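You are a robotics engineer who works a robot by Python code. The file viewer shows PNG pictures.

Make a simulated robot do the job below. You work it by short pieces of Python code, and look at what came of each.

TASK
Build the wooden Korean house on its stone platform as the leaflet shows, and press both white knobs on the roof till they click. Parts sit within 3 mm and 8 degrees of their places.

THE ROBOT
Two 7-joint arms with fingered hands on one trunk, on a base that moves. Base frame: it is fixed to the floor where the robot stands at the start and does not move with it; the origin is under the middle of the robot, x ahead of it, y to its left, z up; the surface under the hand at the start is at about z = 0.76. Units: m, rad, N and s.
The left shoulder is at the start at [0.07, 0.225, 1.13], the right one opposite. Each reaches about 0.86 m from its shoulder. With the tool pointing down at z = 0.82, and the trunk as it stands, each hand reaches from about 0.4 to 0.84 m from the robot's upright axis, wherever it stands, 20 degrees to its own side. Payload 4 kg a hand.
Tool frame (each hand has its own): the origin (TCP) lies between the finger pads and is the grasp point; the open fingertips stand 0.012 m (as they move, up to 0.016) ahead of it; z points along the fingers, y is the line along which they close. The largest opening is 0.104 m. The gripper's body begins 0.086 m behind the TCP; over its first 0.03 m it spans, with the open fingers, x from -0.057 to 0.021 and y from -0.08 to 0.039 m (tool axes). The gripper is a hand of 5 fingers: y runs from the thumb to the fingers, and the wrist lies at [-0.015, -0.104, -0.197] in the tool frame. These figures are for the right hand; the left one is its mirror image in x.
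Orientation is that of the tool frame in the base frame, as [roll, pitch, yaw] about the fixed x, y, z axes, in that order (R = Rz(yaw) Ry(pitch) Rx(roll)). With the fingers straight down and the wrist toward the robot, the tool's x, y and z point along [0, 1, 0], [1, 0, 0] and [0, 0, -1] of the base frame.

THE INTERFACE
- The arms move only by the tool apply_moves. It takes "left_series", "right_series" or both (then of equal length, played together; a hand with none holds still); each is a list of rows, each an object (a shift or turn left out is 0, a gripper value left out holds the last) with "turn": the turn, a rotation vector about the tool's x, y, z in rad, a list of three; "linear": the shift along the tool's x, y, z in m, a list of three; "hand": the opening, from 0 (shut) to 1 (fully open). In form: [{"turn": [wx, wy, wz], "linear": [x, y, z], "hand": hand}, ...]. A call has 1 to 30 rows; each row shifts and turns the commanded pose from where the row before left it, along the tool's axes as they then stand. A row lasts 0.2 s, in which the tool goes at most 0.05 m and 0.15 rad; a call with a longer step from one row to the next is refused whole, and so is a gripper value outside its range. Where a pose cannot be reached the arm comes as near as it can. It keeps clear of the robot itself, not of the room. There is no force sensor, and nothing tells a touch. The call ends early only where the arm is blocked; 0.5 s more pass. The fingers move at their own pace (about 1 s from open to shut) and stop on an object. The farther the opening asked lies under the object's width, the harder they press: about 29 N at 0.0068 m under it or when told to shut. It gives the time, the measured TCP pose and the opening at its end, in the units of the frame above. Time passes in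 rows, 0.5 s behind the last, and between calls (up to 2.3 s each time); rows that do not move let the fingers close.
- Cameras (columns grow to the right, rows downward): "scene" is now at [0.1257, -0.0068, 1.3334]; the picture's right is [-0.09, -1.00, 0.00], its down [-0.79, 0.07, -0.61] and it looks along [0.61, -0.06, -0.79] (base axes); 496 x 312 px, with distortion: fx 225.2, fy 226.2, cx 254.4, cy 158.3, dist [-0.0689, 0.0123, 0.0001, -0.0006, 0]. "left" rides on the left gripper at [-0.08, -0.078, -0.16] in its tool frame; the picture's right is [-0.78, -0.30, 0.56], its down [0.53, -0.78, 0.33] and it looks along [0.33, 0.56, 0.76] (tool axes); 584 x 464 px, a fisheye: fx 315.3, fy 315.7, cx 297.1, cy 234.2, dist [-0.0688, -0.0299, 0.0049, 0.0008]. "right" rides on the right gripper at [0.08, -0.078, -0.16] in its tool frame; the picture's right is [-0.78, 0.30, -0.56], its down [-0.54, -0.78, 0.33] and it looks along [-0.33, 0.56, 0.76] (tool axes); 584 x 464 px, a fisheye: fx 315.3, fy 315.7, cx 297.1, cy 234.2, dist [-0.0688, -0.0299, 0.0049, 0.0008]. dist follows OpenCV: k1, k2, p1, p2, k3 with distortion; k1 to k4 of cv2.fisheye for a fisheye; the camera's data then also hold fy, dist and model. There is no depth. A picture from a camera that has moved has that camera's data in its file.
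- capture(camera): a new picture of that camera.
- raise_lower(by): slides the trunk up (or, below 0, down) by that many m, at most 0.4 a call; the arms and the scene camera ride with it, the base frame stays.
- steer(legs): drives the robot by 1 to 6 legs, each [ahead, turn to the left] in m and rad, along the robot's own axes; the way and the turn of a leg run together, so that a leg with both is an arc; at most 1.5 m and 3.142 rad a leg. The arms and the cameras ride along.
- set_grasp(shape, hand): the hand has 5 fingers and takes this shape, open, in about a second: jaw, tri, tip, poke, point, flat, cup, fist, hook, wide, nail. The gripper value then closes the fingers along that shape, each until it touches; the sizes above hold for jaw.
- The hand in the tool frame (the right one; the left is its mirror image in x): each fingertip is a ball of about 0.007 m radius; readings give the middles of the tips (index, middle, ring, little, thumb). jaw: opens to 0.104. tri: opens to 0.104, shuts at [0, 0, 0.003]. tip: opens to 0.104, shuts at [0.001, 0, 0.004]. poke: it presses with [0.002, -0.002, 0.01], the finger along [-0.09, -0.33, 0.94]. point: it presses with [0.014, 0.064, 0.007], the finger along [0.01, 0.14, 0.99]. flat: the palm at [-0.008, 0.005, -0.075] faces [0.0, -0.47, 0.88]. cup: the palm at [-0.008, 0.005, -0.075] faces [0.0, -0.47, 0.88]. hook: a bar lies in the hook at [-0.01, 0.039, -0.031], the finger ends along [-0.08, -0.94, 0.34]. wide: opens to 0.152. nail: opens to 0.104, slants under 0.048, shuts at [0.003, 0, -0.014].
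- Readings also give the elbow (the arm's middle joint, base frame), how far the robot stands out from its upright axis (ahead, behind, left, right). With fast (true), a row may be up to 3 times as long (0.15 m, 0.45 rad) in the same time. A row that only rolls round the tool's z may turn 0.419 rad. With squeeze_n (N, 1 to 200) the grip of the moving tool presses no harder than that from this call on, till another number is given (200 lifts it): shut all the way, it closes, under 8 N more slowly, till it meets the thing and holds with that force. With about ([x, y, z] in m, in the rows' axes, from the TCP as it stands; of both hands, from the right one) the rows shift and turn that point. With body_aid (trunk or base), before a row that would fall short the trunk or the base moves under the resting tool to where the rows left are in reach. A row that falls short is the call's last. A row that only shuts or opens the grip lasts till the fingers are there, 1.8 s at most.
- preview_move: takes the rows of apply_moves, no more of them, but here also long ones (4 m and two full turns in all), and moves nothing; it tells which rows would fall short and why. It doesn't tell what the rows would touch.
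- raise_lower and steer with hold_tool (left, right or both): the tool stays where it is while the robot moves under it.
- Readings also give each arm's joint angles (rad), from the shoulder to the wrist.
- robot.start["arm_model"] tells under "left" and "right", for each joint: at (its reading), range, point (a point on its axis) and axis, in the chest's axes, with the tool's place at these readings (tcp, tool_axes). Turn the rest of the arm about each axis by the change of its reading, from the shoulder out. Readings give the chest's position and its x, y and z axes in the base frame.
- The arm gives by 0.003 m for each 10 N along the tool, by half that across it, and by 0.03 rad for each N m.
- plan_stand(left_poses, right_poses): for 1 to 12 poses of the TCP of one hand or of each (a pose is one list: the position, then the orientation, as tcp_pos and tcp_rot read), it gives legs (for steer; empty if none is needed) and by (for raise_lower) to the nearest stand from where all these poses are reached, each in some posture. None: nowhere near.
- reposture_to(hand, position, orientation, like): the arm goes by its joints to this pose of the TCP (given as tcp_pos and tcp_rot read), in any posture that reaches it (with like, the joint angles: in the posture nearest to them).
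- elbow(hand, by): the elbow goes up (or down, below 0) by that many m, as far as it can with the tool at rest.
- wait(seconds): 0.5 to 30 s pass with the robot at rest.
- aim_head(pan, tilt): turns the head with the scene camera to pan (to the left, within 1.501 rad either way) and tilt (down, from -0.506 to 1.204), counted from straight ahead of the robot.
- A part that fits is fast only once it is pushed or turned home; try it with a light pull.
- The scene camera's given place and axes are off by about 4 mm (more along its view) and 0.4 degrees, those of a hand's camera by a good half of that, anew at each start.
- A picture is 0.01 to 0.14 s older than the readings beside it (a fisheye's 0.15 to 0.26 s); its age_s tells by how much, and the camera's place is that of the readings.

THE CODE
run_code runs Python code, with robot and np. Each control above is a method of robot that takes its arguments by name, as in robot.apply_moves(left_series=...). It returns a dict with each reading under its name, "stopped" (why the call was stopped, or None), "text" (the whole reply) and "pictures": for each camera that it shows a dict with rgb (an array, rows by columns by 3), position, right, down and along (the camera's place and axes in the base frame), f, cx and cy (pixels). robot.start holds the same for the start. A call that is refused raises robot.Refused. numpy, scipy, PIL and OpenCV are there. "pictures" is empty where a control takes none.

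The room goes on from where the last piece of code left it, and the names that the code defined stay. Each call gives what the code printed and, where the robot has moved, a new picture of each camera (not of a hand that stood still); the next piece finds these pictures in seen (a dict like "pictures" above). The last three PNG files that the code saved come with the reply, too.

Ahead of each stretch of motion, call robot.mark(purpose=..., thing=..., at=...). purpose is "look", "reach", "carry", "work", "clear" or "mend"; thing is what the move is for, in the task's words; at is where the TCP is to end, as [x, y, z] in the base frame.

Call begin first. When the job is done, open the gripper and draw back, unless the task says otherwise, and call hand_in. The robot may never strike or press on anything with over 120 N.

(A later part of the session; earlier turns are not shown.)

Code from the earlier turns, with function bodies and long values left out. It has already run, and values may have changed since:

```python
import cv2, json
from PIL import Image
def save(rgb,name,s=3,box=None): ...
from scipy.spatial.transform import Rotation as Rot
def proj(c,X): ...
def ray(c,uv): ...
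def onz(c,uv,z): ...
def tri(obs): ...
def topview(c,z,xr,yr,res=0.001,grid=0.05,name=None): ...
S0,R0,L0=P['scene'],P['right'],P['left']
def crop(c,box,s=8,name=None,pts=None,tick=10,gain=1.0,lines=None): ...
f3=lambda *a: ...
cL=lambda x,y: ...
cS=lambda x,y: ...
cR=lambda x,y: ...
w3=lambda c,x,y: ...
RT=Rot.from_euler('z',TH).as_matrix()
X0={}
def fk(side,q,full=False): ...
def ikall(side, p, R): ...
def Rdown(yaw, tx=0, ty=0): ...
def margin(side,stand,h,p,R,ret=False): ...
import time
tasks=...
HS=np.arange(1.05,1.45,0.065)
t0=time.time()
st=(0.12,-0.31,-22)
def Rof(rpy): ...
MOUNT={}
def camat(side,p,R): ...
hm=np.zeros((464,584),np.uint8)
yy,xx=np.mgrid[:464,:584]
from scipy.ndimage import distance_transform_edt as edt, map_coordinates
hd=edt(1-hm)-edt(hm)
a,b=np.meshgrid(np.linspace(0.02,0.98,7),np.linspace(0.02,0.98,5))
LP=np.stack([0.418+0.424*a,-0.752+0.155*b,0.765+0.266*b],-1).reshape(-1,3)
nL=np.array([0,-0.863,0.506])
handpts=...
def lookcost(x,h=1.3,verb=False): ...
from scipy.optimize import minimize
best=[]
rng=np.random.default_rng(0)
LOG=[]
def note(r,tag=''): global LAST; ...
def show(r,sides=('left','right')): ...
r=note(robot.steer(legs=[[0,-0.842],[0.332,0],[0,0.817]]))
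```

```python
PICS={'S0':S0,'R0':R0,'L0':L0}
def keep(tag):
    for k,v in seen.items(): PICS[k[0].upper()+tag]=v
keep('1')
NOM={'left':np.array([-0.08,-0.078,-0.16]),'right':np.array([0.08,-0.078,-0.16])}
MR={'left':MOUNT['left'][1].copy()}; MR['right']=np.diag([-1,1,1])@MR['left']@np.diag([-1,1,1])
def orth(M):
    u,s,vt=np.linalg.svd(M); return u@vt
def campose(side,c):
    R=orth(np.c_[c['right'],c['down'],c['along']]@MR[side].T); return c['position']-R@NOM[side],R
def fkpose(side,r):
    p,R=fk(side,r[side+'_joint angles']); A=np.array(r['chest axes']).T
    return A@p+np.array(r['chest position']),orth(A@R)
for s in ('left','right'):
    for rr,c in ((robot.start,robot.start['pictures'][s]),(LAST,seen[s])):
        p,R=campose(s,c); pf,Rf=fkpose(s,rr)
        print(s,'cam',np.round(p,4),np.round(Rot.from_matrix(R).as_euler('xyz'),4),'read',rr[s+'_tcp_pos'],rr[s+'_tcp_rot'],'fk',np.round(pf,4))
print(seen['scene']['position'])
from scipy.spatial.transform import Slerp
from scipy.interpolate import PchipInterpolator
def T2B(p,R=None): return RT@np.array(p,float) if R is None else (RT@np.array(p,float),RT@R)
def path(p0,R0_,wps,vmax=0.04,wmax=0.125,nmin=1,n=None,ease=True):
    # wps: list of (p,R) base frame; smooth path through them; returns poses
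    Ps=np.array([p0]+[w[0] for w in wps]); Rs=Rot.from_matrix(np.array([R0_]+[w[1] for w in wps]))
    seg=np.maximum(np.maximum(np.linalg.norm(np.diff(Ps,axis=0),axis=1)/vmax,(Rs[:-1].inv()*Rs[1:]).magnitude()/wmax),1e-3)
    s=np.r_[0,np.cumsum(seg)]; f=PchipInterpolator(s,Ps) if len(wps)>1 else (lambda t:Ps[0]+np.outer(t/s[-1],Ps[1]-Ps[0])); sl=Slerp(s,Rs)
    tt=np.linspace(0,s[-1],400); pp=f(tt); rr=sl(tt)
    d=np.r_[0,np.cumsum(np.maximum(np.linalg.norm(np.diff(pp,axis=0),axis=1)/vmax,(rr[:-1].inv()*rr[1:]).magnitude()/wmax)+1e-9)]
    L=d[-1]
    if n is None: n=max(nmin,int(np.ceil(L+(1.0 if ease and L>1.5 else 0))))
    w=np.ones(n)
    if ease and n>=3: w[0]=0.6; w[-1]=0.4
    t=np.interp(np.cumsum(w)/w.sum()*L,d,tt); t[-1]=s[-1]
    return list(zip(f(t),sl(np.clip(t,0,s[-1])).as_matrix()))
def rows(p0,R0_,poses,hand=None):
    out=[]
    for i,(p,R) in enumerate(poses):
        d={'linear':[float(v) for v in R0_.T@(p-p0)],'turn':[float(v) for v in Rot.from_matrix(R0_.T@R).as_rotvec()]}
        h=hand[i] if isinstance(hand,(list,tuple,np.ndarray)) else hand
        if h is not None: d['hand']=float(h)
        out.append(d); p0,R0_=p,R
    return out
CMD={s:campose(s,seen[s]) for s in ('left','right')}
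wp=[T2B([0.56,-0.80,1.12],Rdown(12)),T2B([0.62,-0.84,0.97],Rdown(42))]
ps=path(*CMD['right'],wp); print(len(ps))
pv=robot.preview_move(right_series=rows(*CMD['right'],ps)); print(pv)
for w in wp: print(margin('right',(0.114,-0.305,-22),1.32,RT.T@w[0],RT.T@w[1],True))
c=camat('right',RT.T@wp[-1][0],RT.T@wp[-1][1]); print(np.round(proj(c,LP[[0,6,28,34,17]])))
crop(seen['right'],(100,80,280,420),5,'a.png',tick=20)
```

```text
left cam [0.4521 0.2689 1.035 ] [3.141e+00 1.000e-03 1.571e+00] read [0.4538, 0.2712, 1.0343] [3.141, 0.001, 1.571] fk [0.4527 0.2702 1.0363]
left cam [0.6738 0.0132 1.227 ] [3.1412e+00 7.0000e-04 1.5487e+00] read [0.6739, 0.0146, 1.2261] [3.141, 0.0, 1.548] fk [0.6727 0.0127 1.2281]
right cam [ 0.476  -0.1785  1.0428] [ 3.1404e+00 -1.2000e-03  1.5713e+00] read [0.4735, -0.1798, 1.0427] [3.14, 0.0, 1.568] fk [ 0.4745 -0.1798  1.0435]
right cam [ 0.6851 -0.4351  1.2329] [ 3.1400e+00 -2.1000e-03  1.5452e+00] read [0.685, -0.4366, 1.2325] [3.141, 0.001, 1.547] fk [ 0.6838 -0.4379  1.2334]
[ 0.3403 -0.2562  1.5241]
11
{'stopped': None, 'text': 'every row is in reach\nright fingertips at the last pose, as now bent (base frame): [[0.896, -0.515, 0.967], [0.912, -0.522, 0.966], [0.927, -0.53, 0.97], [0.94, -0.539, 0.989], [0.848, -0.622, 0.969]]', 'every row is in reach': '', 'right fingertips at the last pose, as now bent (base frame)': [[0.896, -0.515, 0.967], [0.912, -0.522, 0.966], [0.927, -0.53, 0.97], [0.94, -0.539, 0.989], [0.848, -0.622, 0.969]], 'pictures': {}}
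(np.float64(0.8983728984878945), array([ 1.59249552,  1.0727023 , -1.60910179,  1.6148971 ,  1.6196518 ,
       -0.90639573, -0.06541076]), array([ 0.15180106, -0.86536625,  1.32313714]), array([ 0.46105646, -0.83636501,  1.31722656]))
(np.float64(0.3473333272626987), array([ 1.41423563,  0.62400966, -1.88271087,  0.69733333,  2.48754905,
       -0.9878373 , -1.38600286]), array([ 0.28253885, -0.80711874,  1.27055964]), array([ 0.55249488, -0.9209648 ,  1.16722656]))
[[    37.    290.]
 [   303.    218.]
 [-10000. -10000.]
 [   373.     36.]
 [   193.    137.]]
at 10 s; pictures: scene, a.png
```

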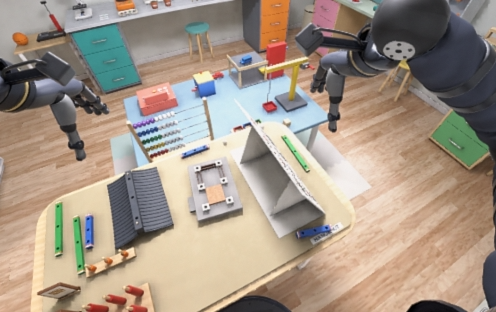

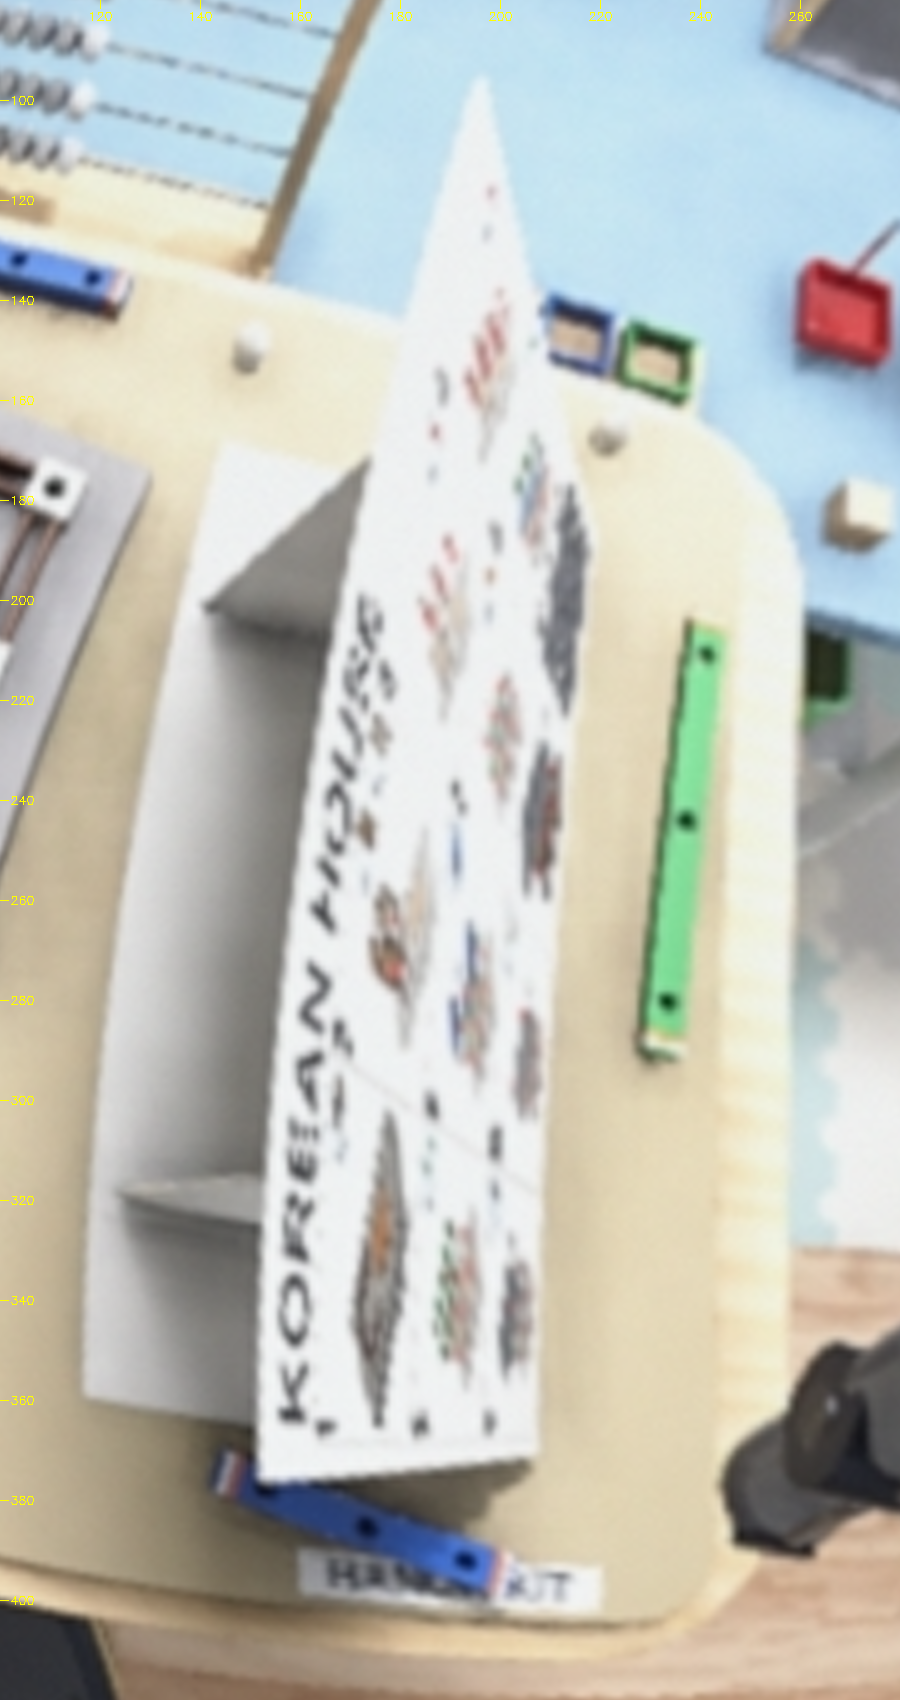

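```python
st=(0.114,-0.305,-22)
x0=np.r_[0.62,-0.83,0.98,Rot.from_matrix(Rdown(52)).as_rotvec()]
r=minimize(lambda x:lookcost(x,1.32)+0.3*np.sum((x[3:]-x0[3:])**2),x0,method='Nelder-Mead',options=dict(maxfev=1200,initial_simplex=x0+np.vstack([np.zeros(6),np.diag([.03,.03,.03,.15,.15,.15])])))
x=r.x; lookcost(x,1.32,True); Rl=Rot.from_rotvec(x[3:]).as_matrix(); print(np.round(x[:3],3),np.round(Rl.T,2))
print(np.round(proj(camat('right',x[:3],Rl),LP[[0,6,28,34,17]])))
def go(side,wps,hand=None,hand_last=None,prev=True,tag='',**kw):
    opts={k:kw.pop(k) for k in ('squeeze_n','body_aid','fast') if k in kw}
    ps=path(*CMD[side],wps,**kw); rw=rows(*CMD[side],ps,hand)
    if prev:
        pv=robot.preview_move(**{side+'_series':rw[:30]})
        if 'every row is in reach' not in pv['text']: print('PREVIEW',pv['text']); return None
    for i in range(0,len(rw),30):
        r=note(robot.apply_moves(**{side+'_series':rw[i:i+30]},**opts),tag)
        if r['stopped']: print(r['text']); CMD[side]=(np.array(r[side+'_tcp_pos']),Rof(r[side+'_tcp_rot'])); return r
    CMD[side]=ps[-1]; return r
wp=[T2B([0.55,-0.80,1.13],Rdown(15)),T2B(x[:3],Rl)]
robot.mark(purpose='look',thing='leaflet',at=list(wp[-1][0]))
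r=go('right',wp); show(r,['right']); print(CMD['right'][0],Rot.from_matrix(CMD['right'][1]).as_euler('xyz')); print(r['pictures'].keys())
```

```text
vis 0.5507534156530194 res 0.4975963870294952 0.7112259185540031 clear 0.1232671470205051 margin 0.30193664154389943 cam [ 0.52792212 -0.82051729  1.16281533]
[ 0.648 -0.813  1.009] [[-0.8   0.59 -0.07]
 [ 0.59  0.8   0.01]
 [ 0.06 -0.03 -1.  ]]
[[ 24. 276.]
 [284. 264.]
 [ 38.  23.]
 [382.  95.]
 [183. 174.]]
right [0.8919, -0.5334, 1.0075] T [ 0.6472 -0.8131  1.0075] [3.135, 0.068, 2.871] 0.1039 q [1.168, 0.496, -0.867, 0.653, 1.588, -1.351, -1.388] elb [ 0.298 -0.778  1.215]
t 12.4 [0.2128, -0.2421, -0.026] [0.2149, -0.2462, 1.3209]
[ 0.89224287 -0.53314333  1.00933034] [3.13147854 0.06906475 2.86367688]
dict_keys([])
at 12 s; pictures: scene, right
```

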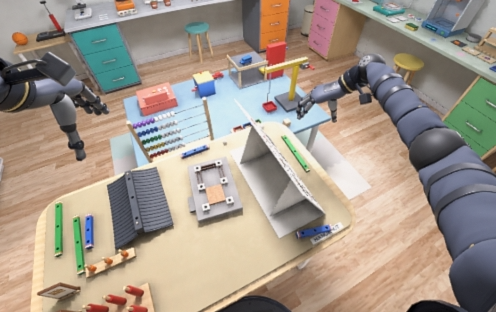

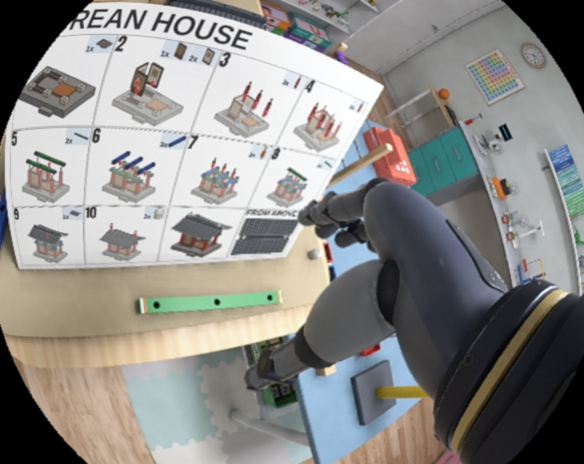

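```python
keep('2')
def cap(cam,n=1):
    cs=[robot.capture(camera=cam)['pictures'][cam] for i in range(n)]
    c=dict(cs[-1]); c['rgb']=np.mean([k['rgb'] for k in cs],0).round().astype(np.uint8); return c
C=cap('right',4); PICS['R2']=C
def planeview(c,O,A,B,res,name=None,sharp=0):
    na=int(np.linalg.norm(A)/res);nb=int(np.linalg.norm(B)/res)
    G=O+np.linspace(0,1,na)[None,:,None]*A+np.linspace(0,1,nb)[:,None,None]*B
    uv=proj(c,G).astype(np.float32); rgb=c['rgb']
    if sharp: rgb=np.clip(rgb*(1.+sharp)-sharp*cv2.GaussianBlur(rgb.astype(float),(0,0),1.0),0,255).astype(np.uint8)
    im=cv2.remap(rgb,uv[...,0],uv[...,1],cv2.INTER_LANCZOS4)
    if name: Image.fromarray(im).save(name)
    return im
O=T2B([0.41,-0.597,1.031]);A=T2B([0.45,0,0]);B=T2B([0,-0.16,-0.275])
planeview(C,O,A,B,0.00028,'a.png',0.8)
crop(C,(0,20,200,270),7,'b.png',tick=50); crop(C,(170,30,380,270),7,'c.png',tick=50)
```

```text
at 12 s; pictures: a.png, b.png, c.png
```

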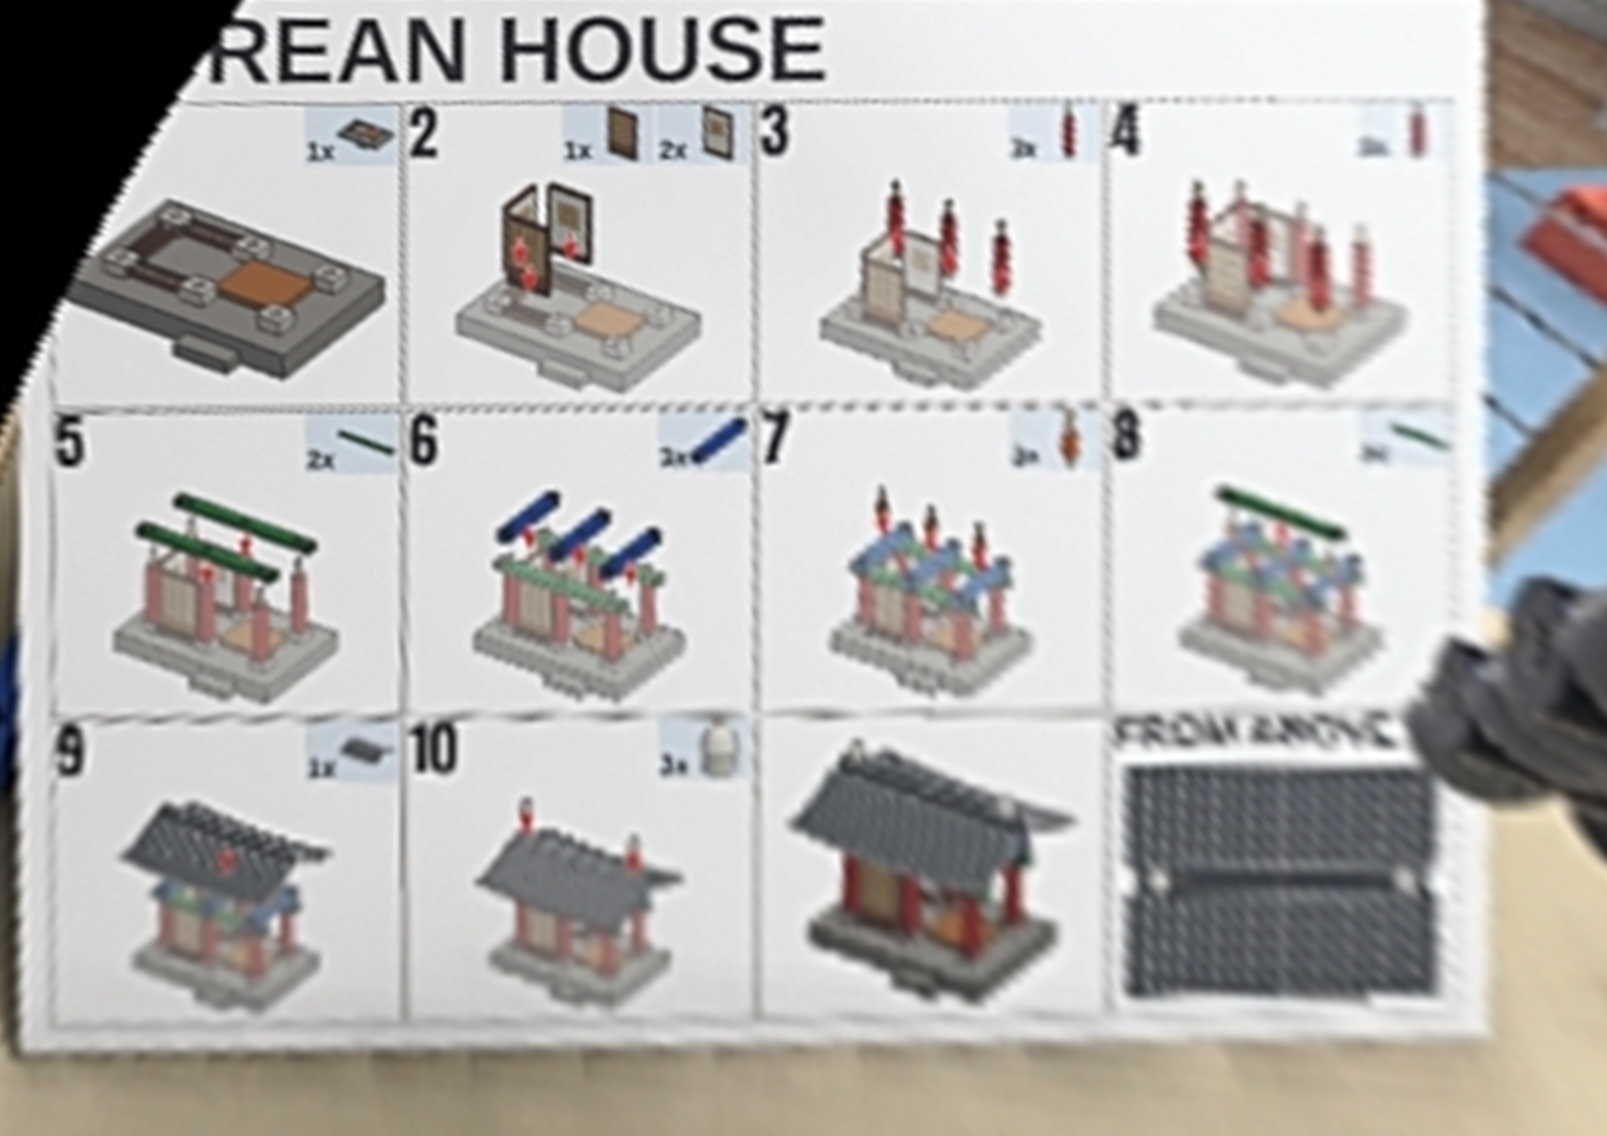

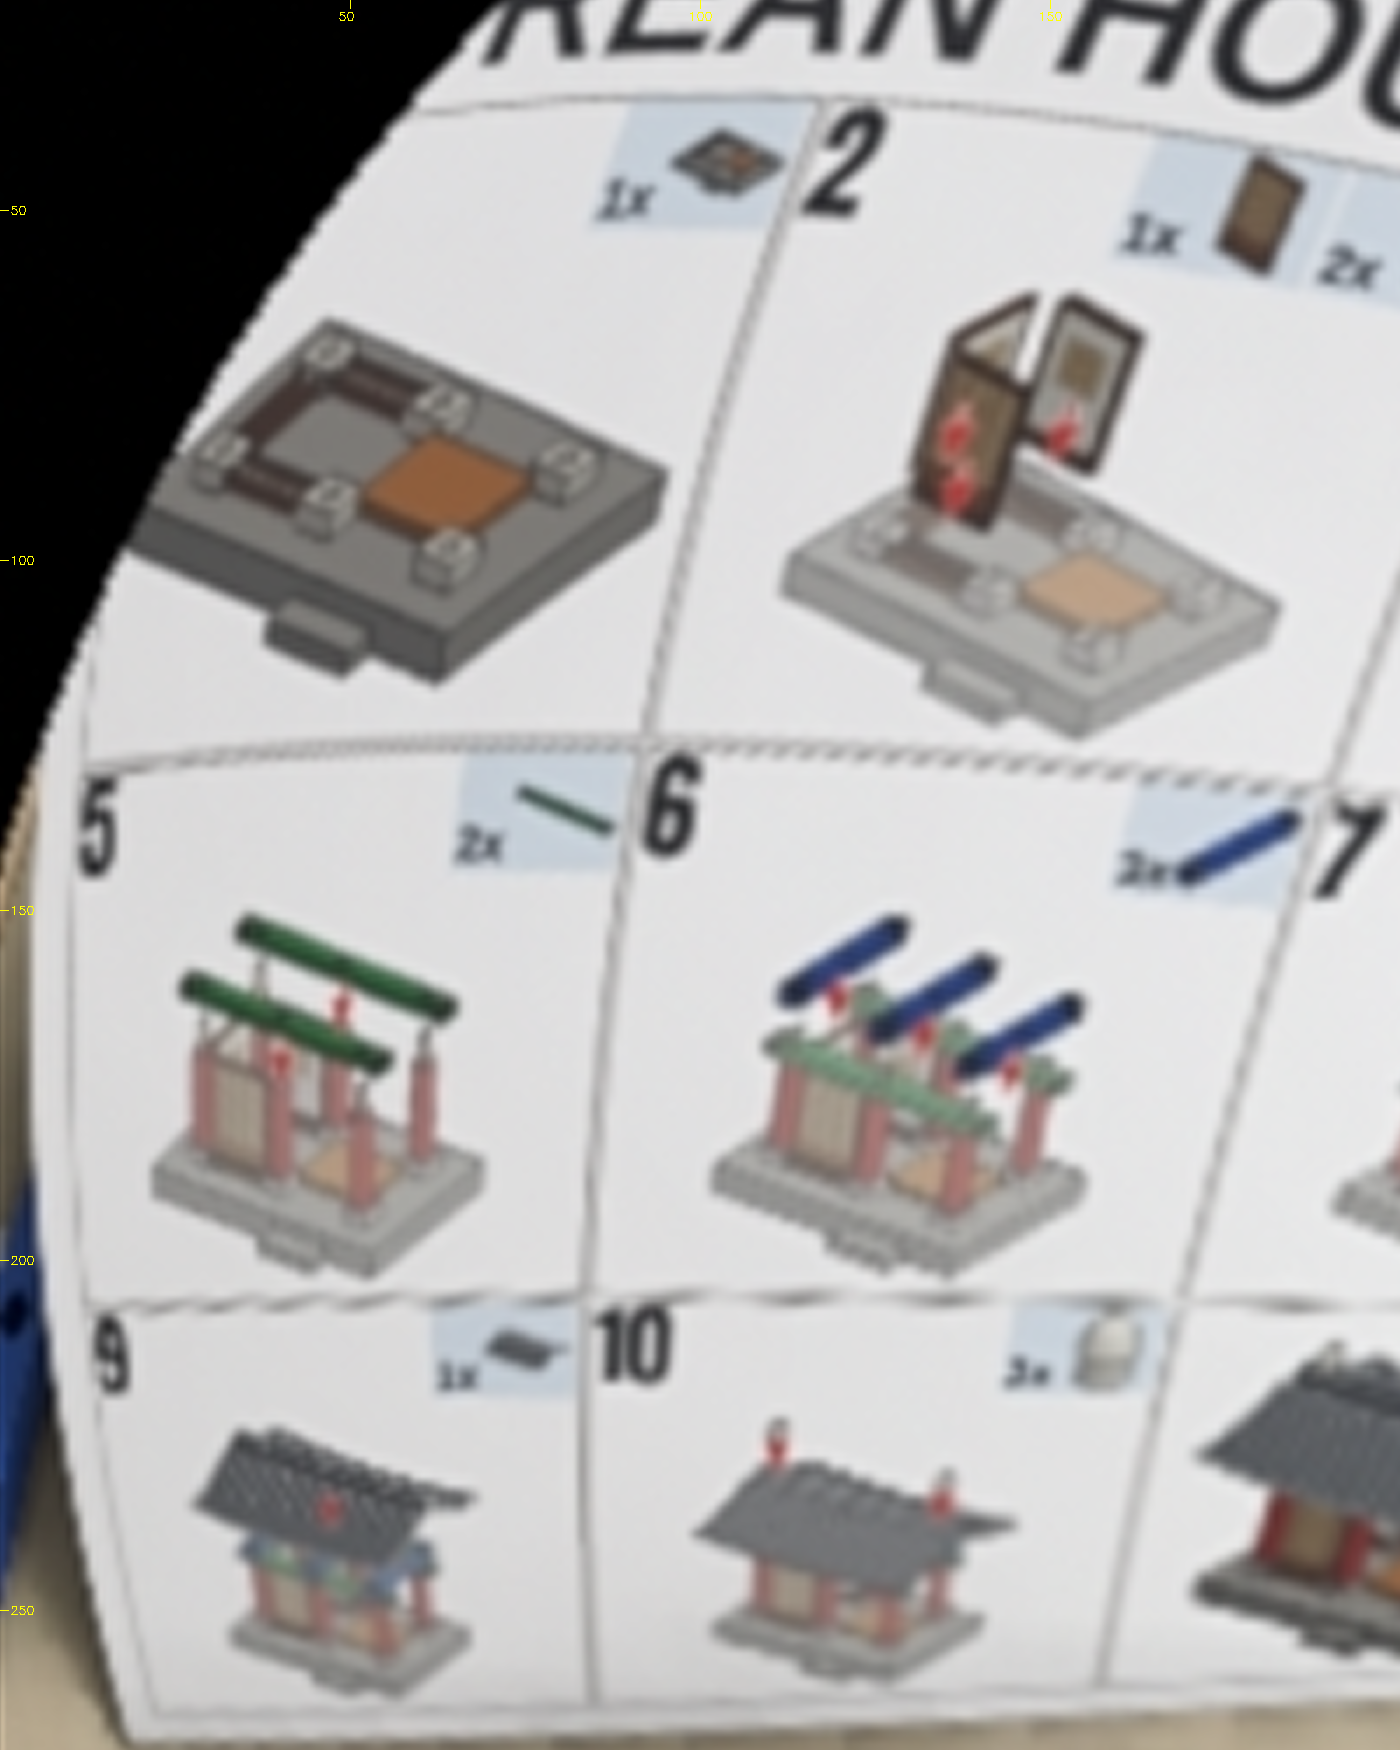

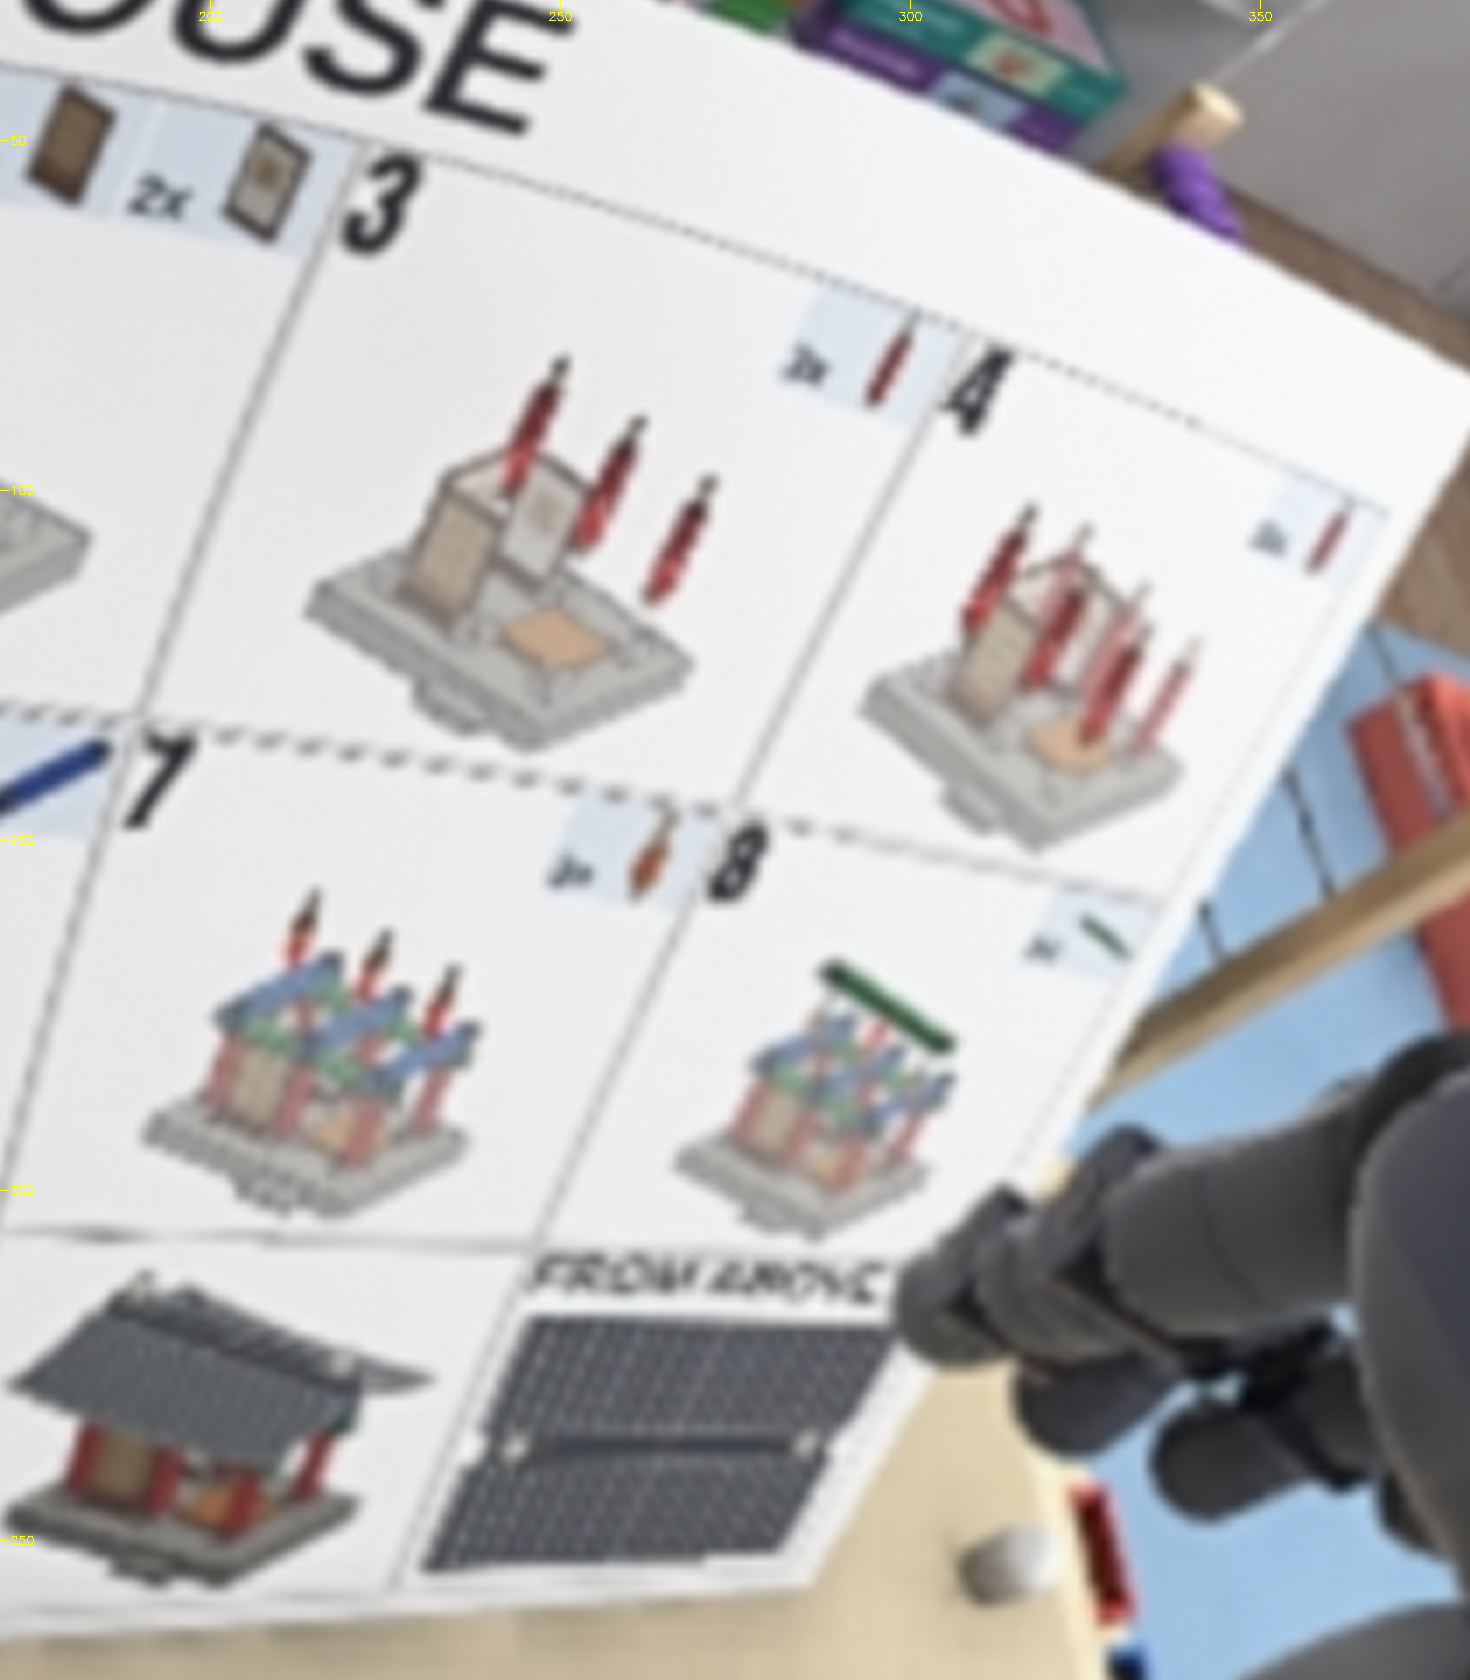

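```python
import scipy.ndimage as ndi
def blob(c,uv,search=5,win=6,chan=None,bright=False):
    g=c['rgb'].astype(float); g=g.max(2) if chan is None else g[...,chan]
    if bright: g=255-c['rgb'].astype(float)[...,2]
    x,y=int(round(uv[0])),int(round(uv[1])); H,W=g.shape
    if x<search+win or y<search+win or x>=W-search-win or y>=H-search-win: return None
    gs=ndi.gaussian_filter(g,0.9)-ndi.gaussian_filter(g,2.6)
    sub=gs[y-search:y+search+1,x-search:x+search+1]; j,i=np.unravel_index(sub.argmin(),sub.shape); x+=i-search;y+=j-search
    pt=cv2.resize(g[y-win:y+win+1,x-win:x+win+1],None,fx=5,fy=5,interpolation=cv2.INTER_CUBIC); m=win*5+2
    lo=pt[m-4:m+5,m-4:m+5].min(); hi=np.percentile(pt[max(0,m-22):m+23,max(0,m-22):m+23],75)
    lab,_=ndi.label(pt<(lo+hi)/2); k=lab[m,m]
    if k==0: return None
    ys,xs=np.nonzero(lab==k)
    if ys.min()==0 or xs.min()==0 or ys.max()==len(pt)-1 or xs.max()==len(pt)-1: return None
    return np.array([x+(xs.mean()-m)/5,y+(ys.mean()-m)/5]),np.sqrt(len(xs)/np.pi)/5,hi-lo
guess={k:RT.T@X0[k] for k in X0 if k[0]=='h' or k[0]=='r' and k[1]=='_'}
guess.update({'g1_n':[0.618,0.058,.775],'g1_m':[.701,.061,.775],'g1_f':[.787,.063,.775],'g2_n':[.708,.126,.775],'g2_m':[.796,.127,.775],'g2_f':[.881,.128,.775],'b1_m':[.728,.022,.782],'b1_n':[.686,.024,.782],'b1_f':[.771,.02,.782],'b2_m':[.901,-.418,.782],'b3_m':[.377,-.668,.782],'b3_l':[.389,-.626,.782],'b3_r':[.366,-.709,.782]})
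R1=PICS['R1']
for n,xy in {'g3_n':(667,1001),'g3_m':(686,820),'g3_f':(707,653)}.items(): guess[n]=RT.T@onz(R1,(100+xy[0]/5,80+xy[1]/5),.775)
for n,xy in {'b2_l':(531,156),'b2_r':(791,268)}.items(): guess[n]=RT.T@onz(R0,cR(*xy)[1],.782)
OBS={}
def addobs(n,pic,uv,sig=0.4):
    OBS.setdefault(n,{})[pic]=(np.array(uv,float),sig)
for n,g in guess.items():
    for pn in ('S0','R0','L0','S1','R1','L1','R2'):
        c=PICS[pn]; uv=proj(c,RT@np.array(g))
        if pn=='R2' and not n.startswith('g3'): continue
        b=blob(c,uv,4) if uv[0]>0 else None
        if b and b[2]>25 and b[1]<4: addobs(n,pn,b[0])
    print(n,{k:np.round(v[0]-proj(PICS[k],RT@np.array(g)),1).tolist() for k,v in OBS.get(n,{}).items()})
crop(PICS['L1'],(240,130,584,464),4,'a.png',tick=20,pts=[RT@np.array(g) for g in guess.values()])
crop(PICS['S1'],(20,110,370,312),5,'b.png',tick=20,pts=[RT@np.array(g) for g in guess.values()])
```

```text
h_nr {'R0': [0.8, -0.1], 'L0': [-0.3, -0.1], 'S1': [-0.4, 0.1], 'R1': [3.4, -0.4], 'L1': [-0.1, -2.7]}
h_nl {'R0': [0.8, -0.2], 'L0': [-0.1, -0.1], 'S1': [-1.0, 0.4], 'R1': [2.1, -0.5], 'L1': [0.0, -1.5]}
h_mr {'S0': [0.1, 3.6], 'R0': [0.3, 0.1], 'S1': [0.5, 4.3], 'R1': [2.9, -0.1], 'L1': [-0.2, -1.9]}
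h_ml {'S0': [0.4, 3.9], 'R0': [0.7, 0.6], 'L0': [-0.1, 0.1], 'S1': [0.5, 4.7], 'R1': [2.9, -0.1], 'L1': [-0.1, -2.1]}
h_fr {'R0': [0.5, -0.1], 'R1': [2.1, -0.1], 'L1': [-0.3, -1.9]}
h_fl {'R0': [0.1, 0.5], 'L0': [-0.3, 0.1], 'R1': [2.3, 0.2], 'L1': [-0.2, -1.4]}
r_n {'S0': [-1.1, 0.0], 'R0': [1.0, 0.7], 'L0': [1.0, -0.0], 'S1': [-2.0, 0.8], 'L1': [0.5, -0.2]}
r_m {'S0': [-1.3, -0.2], 'R0': [0.7, 1.1], 'L0': [0.8, 0.0], 'S1': [-1.9, 0.6], 'L1': [0.3, -0.2]}
r_f {'R0': [0.4, 1.2], 'L0': [1.1, -0.2], 'S1': [-1.9, 0.5], 'R1': [1.1, 0.5], 'L1': [0.5, 0.4]}
g1_n {'S0': [-2.7, 0.2], 'R0': [-0.3, 0.0], 'L0': [1.3, 1.0], 'S1': [-4.3, 2.2], 'L1': [-0.1, 2.2]}
g1_m {'S0': [-3.1, -0.5], 'R0': [0.0, -0.9], 'L0': [-0.7, -0.2], 'S1': [-4.2, 0.9], 'L1': [-1.1, 1.4]}
g1_f {'S0': [-3.2, -0.7], 'R0': [-0.5, -0.6], 'L0': [-1.2, 0.5], 'S1': [-4.6, 0.8]}
g2_n {'S0': [-2.9, -0.7], 'L0': [-0.1, -0.2], 'S1': [-4.2, 0.9], 'L1': [-0.8, 1.3]}
g2_m {'S0': [-2.8, -0.5], 'L0': [0.3, 0.3], 'S1': [-4.1, 1.2], 'L1': [-0.5, 1.8]}
g2_f {'S0': [-2.6, -0.8], 'S1': [-4.0, 0.5]}
b1_m {'R0': [0.1, -0.5], 'L0': [0.0, -0.0]}
b1_n {'R0': [-0.3, -0.2], 'L0': [0.4, 0.6], 'L1': [-0.5, 1.6]}
b1_f {'S0': [-0.7, -0.3], 'R0': [0.1, -0.3], 'L0': [0.3, -0.2]}
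b2_m {'R1': [0.3, 0.7], 'L1': [0.4, -0.1]}
b3_m {'R1': [-0.5, -1.3]}
b3_l {'R1': [-0.3, -0.6]}
b3_r {'R1': [-0.6, -1.2]}
g3_n {'R1': [0.1, 0.1], 'R2': [-1.4, -1.8]}
g3_m {'R1': [0.1, 0.1], 'R2': [-1.4, -2.5]}
g3_f {'R1': [-0.0, 0.2], 'R2': [-2.0, -3.2]}
b2_l {'R1': [-0.0, 0.7], 'L1': [0.2, 0.5]}
b2_r {'R1': [0.1, 0.9], 'L1': [0.3, 0.1]}
at 12 s; pictures: a.png, b.png
```

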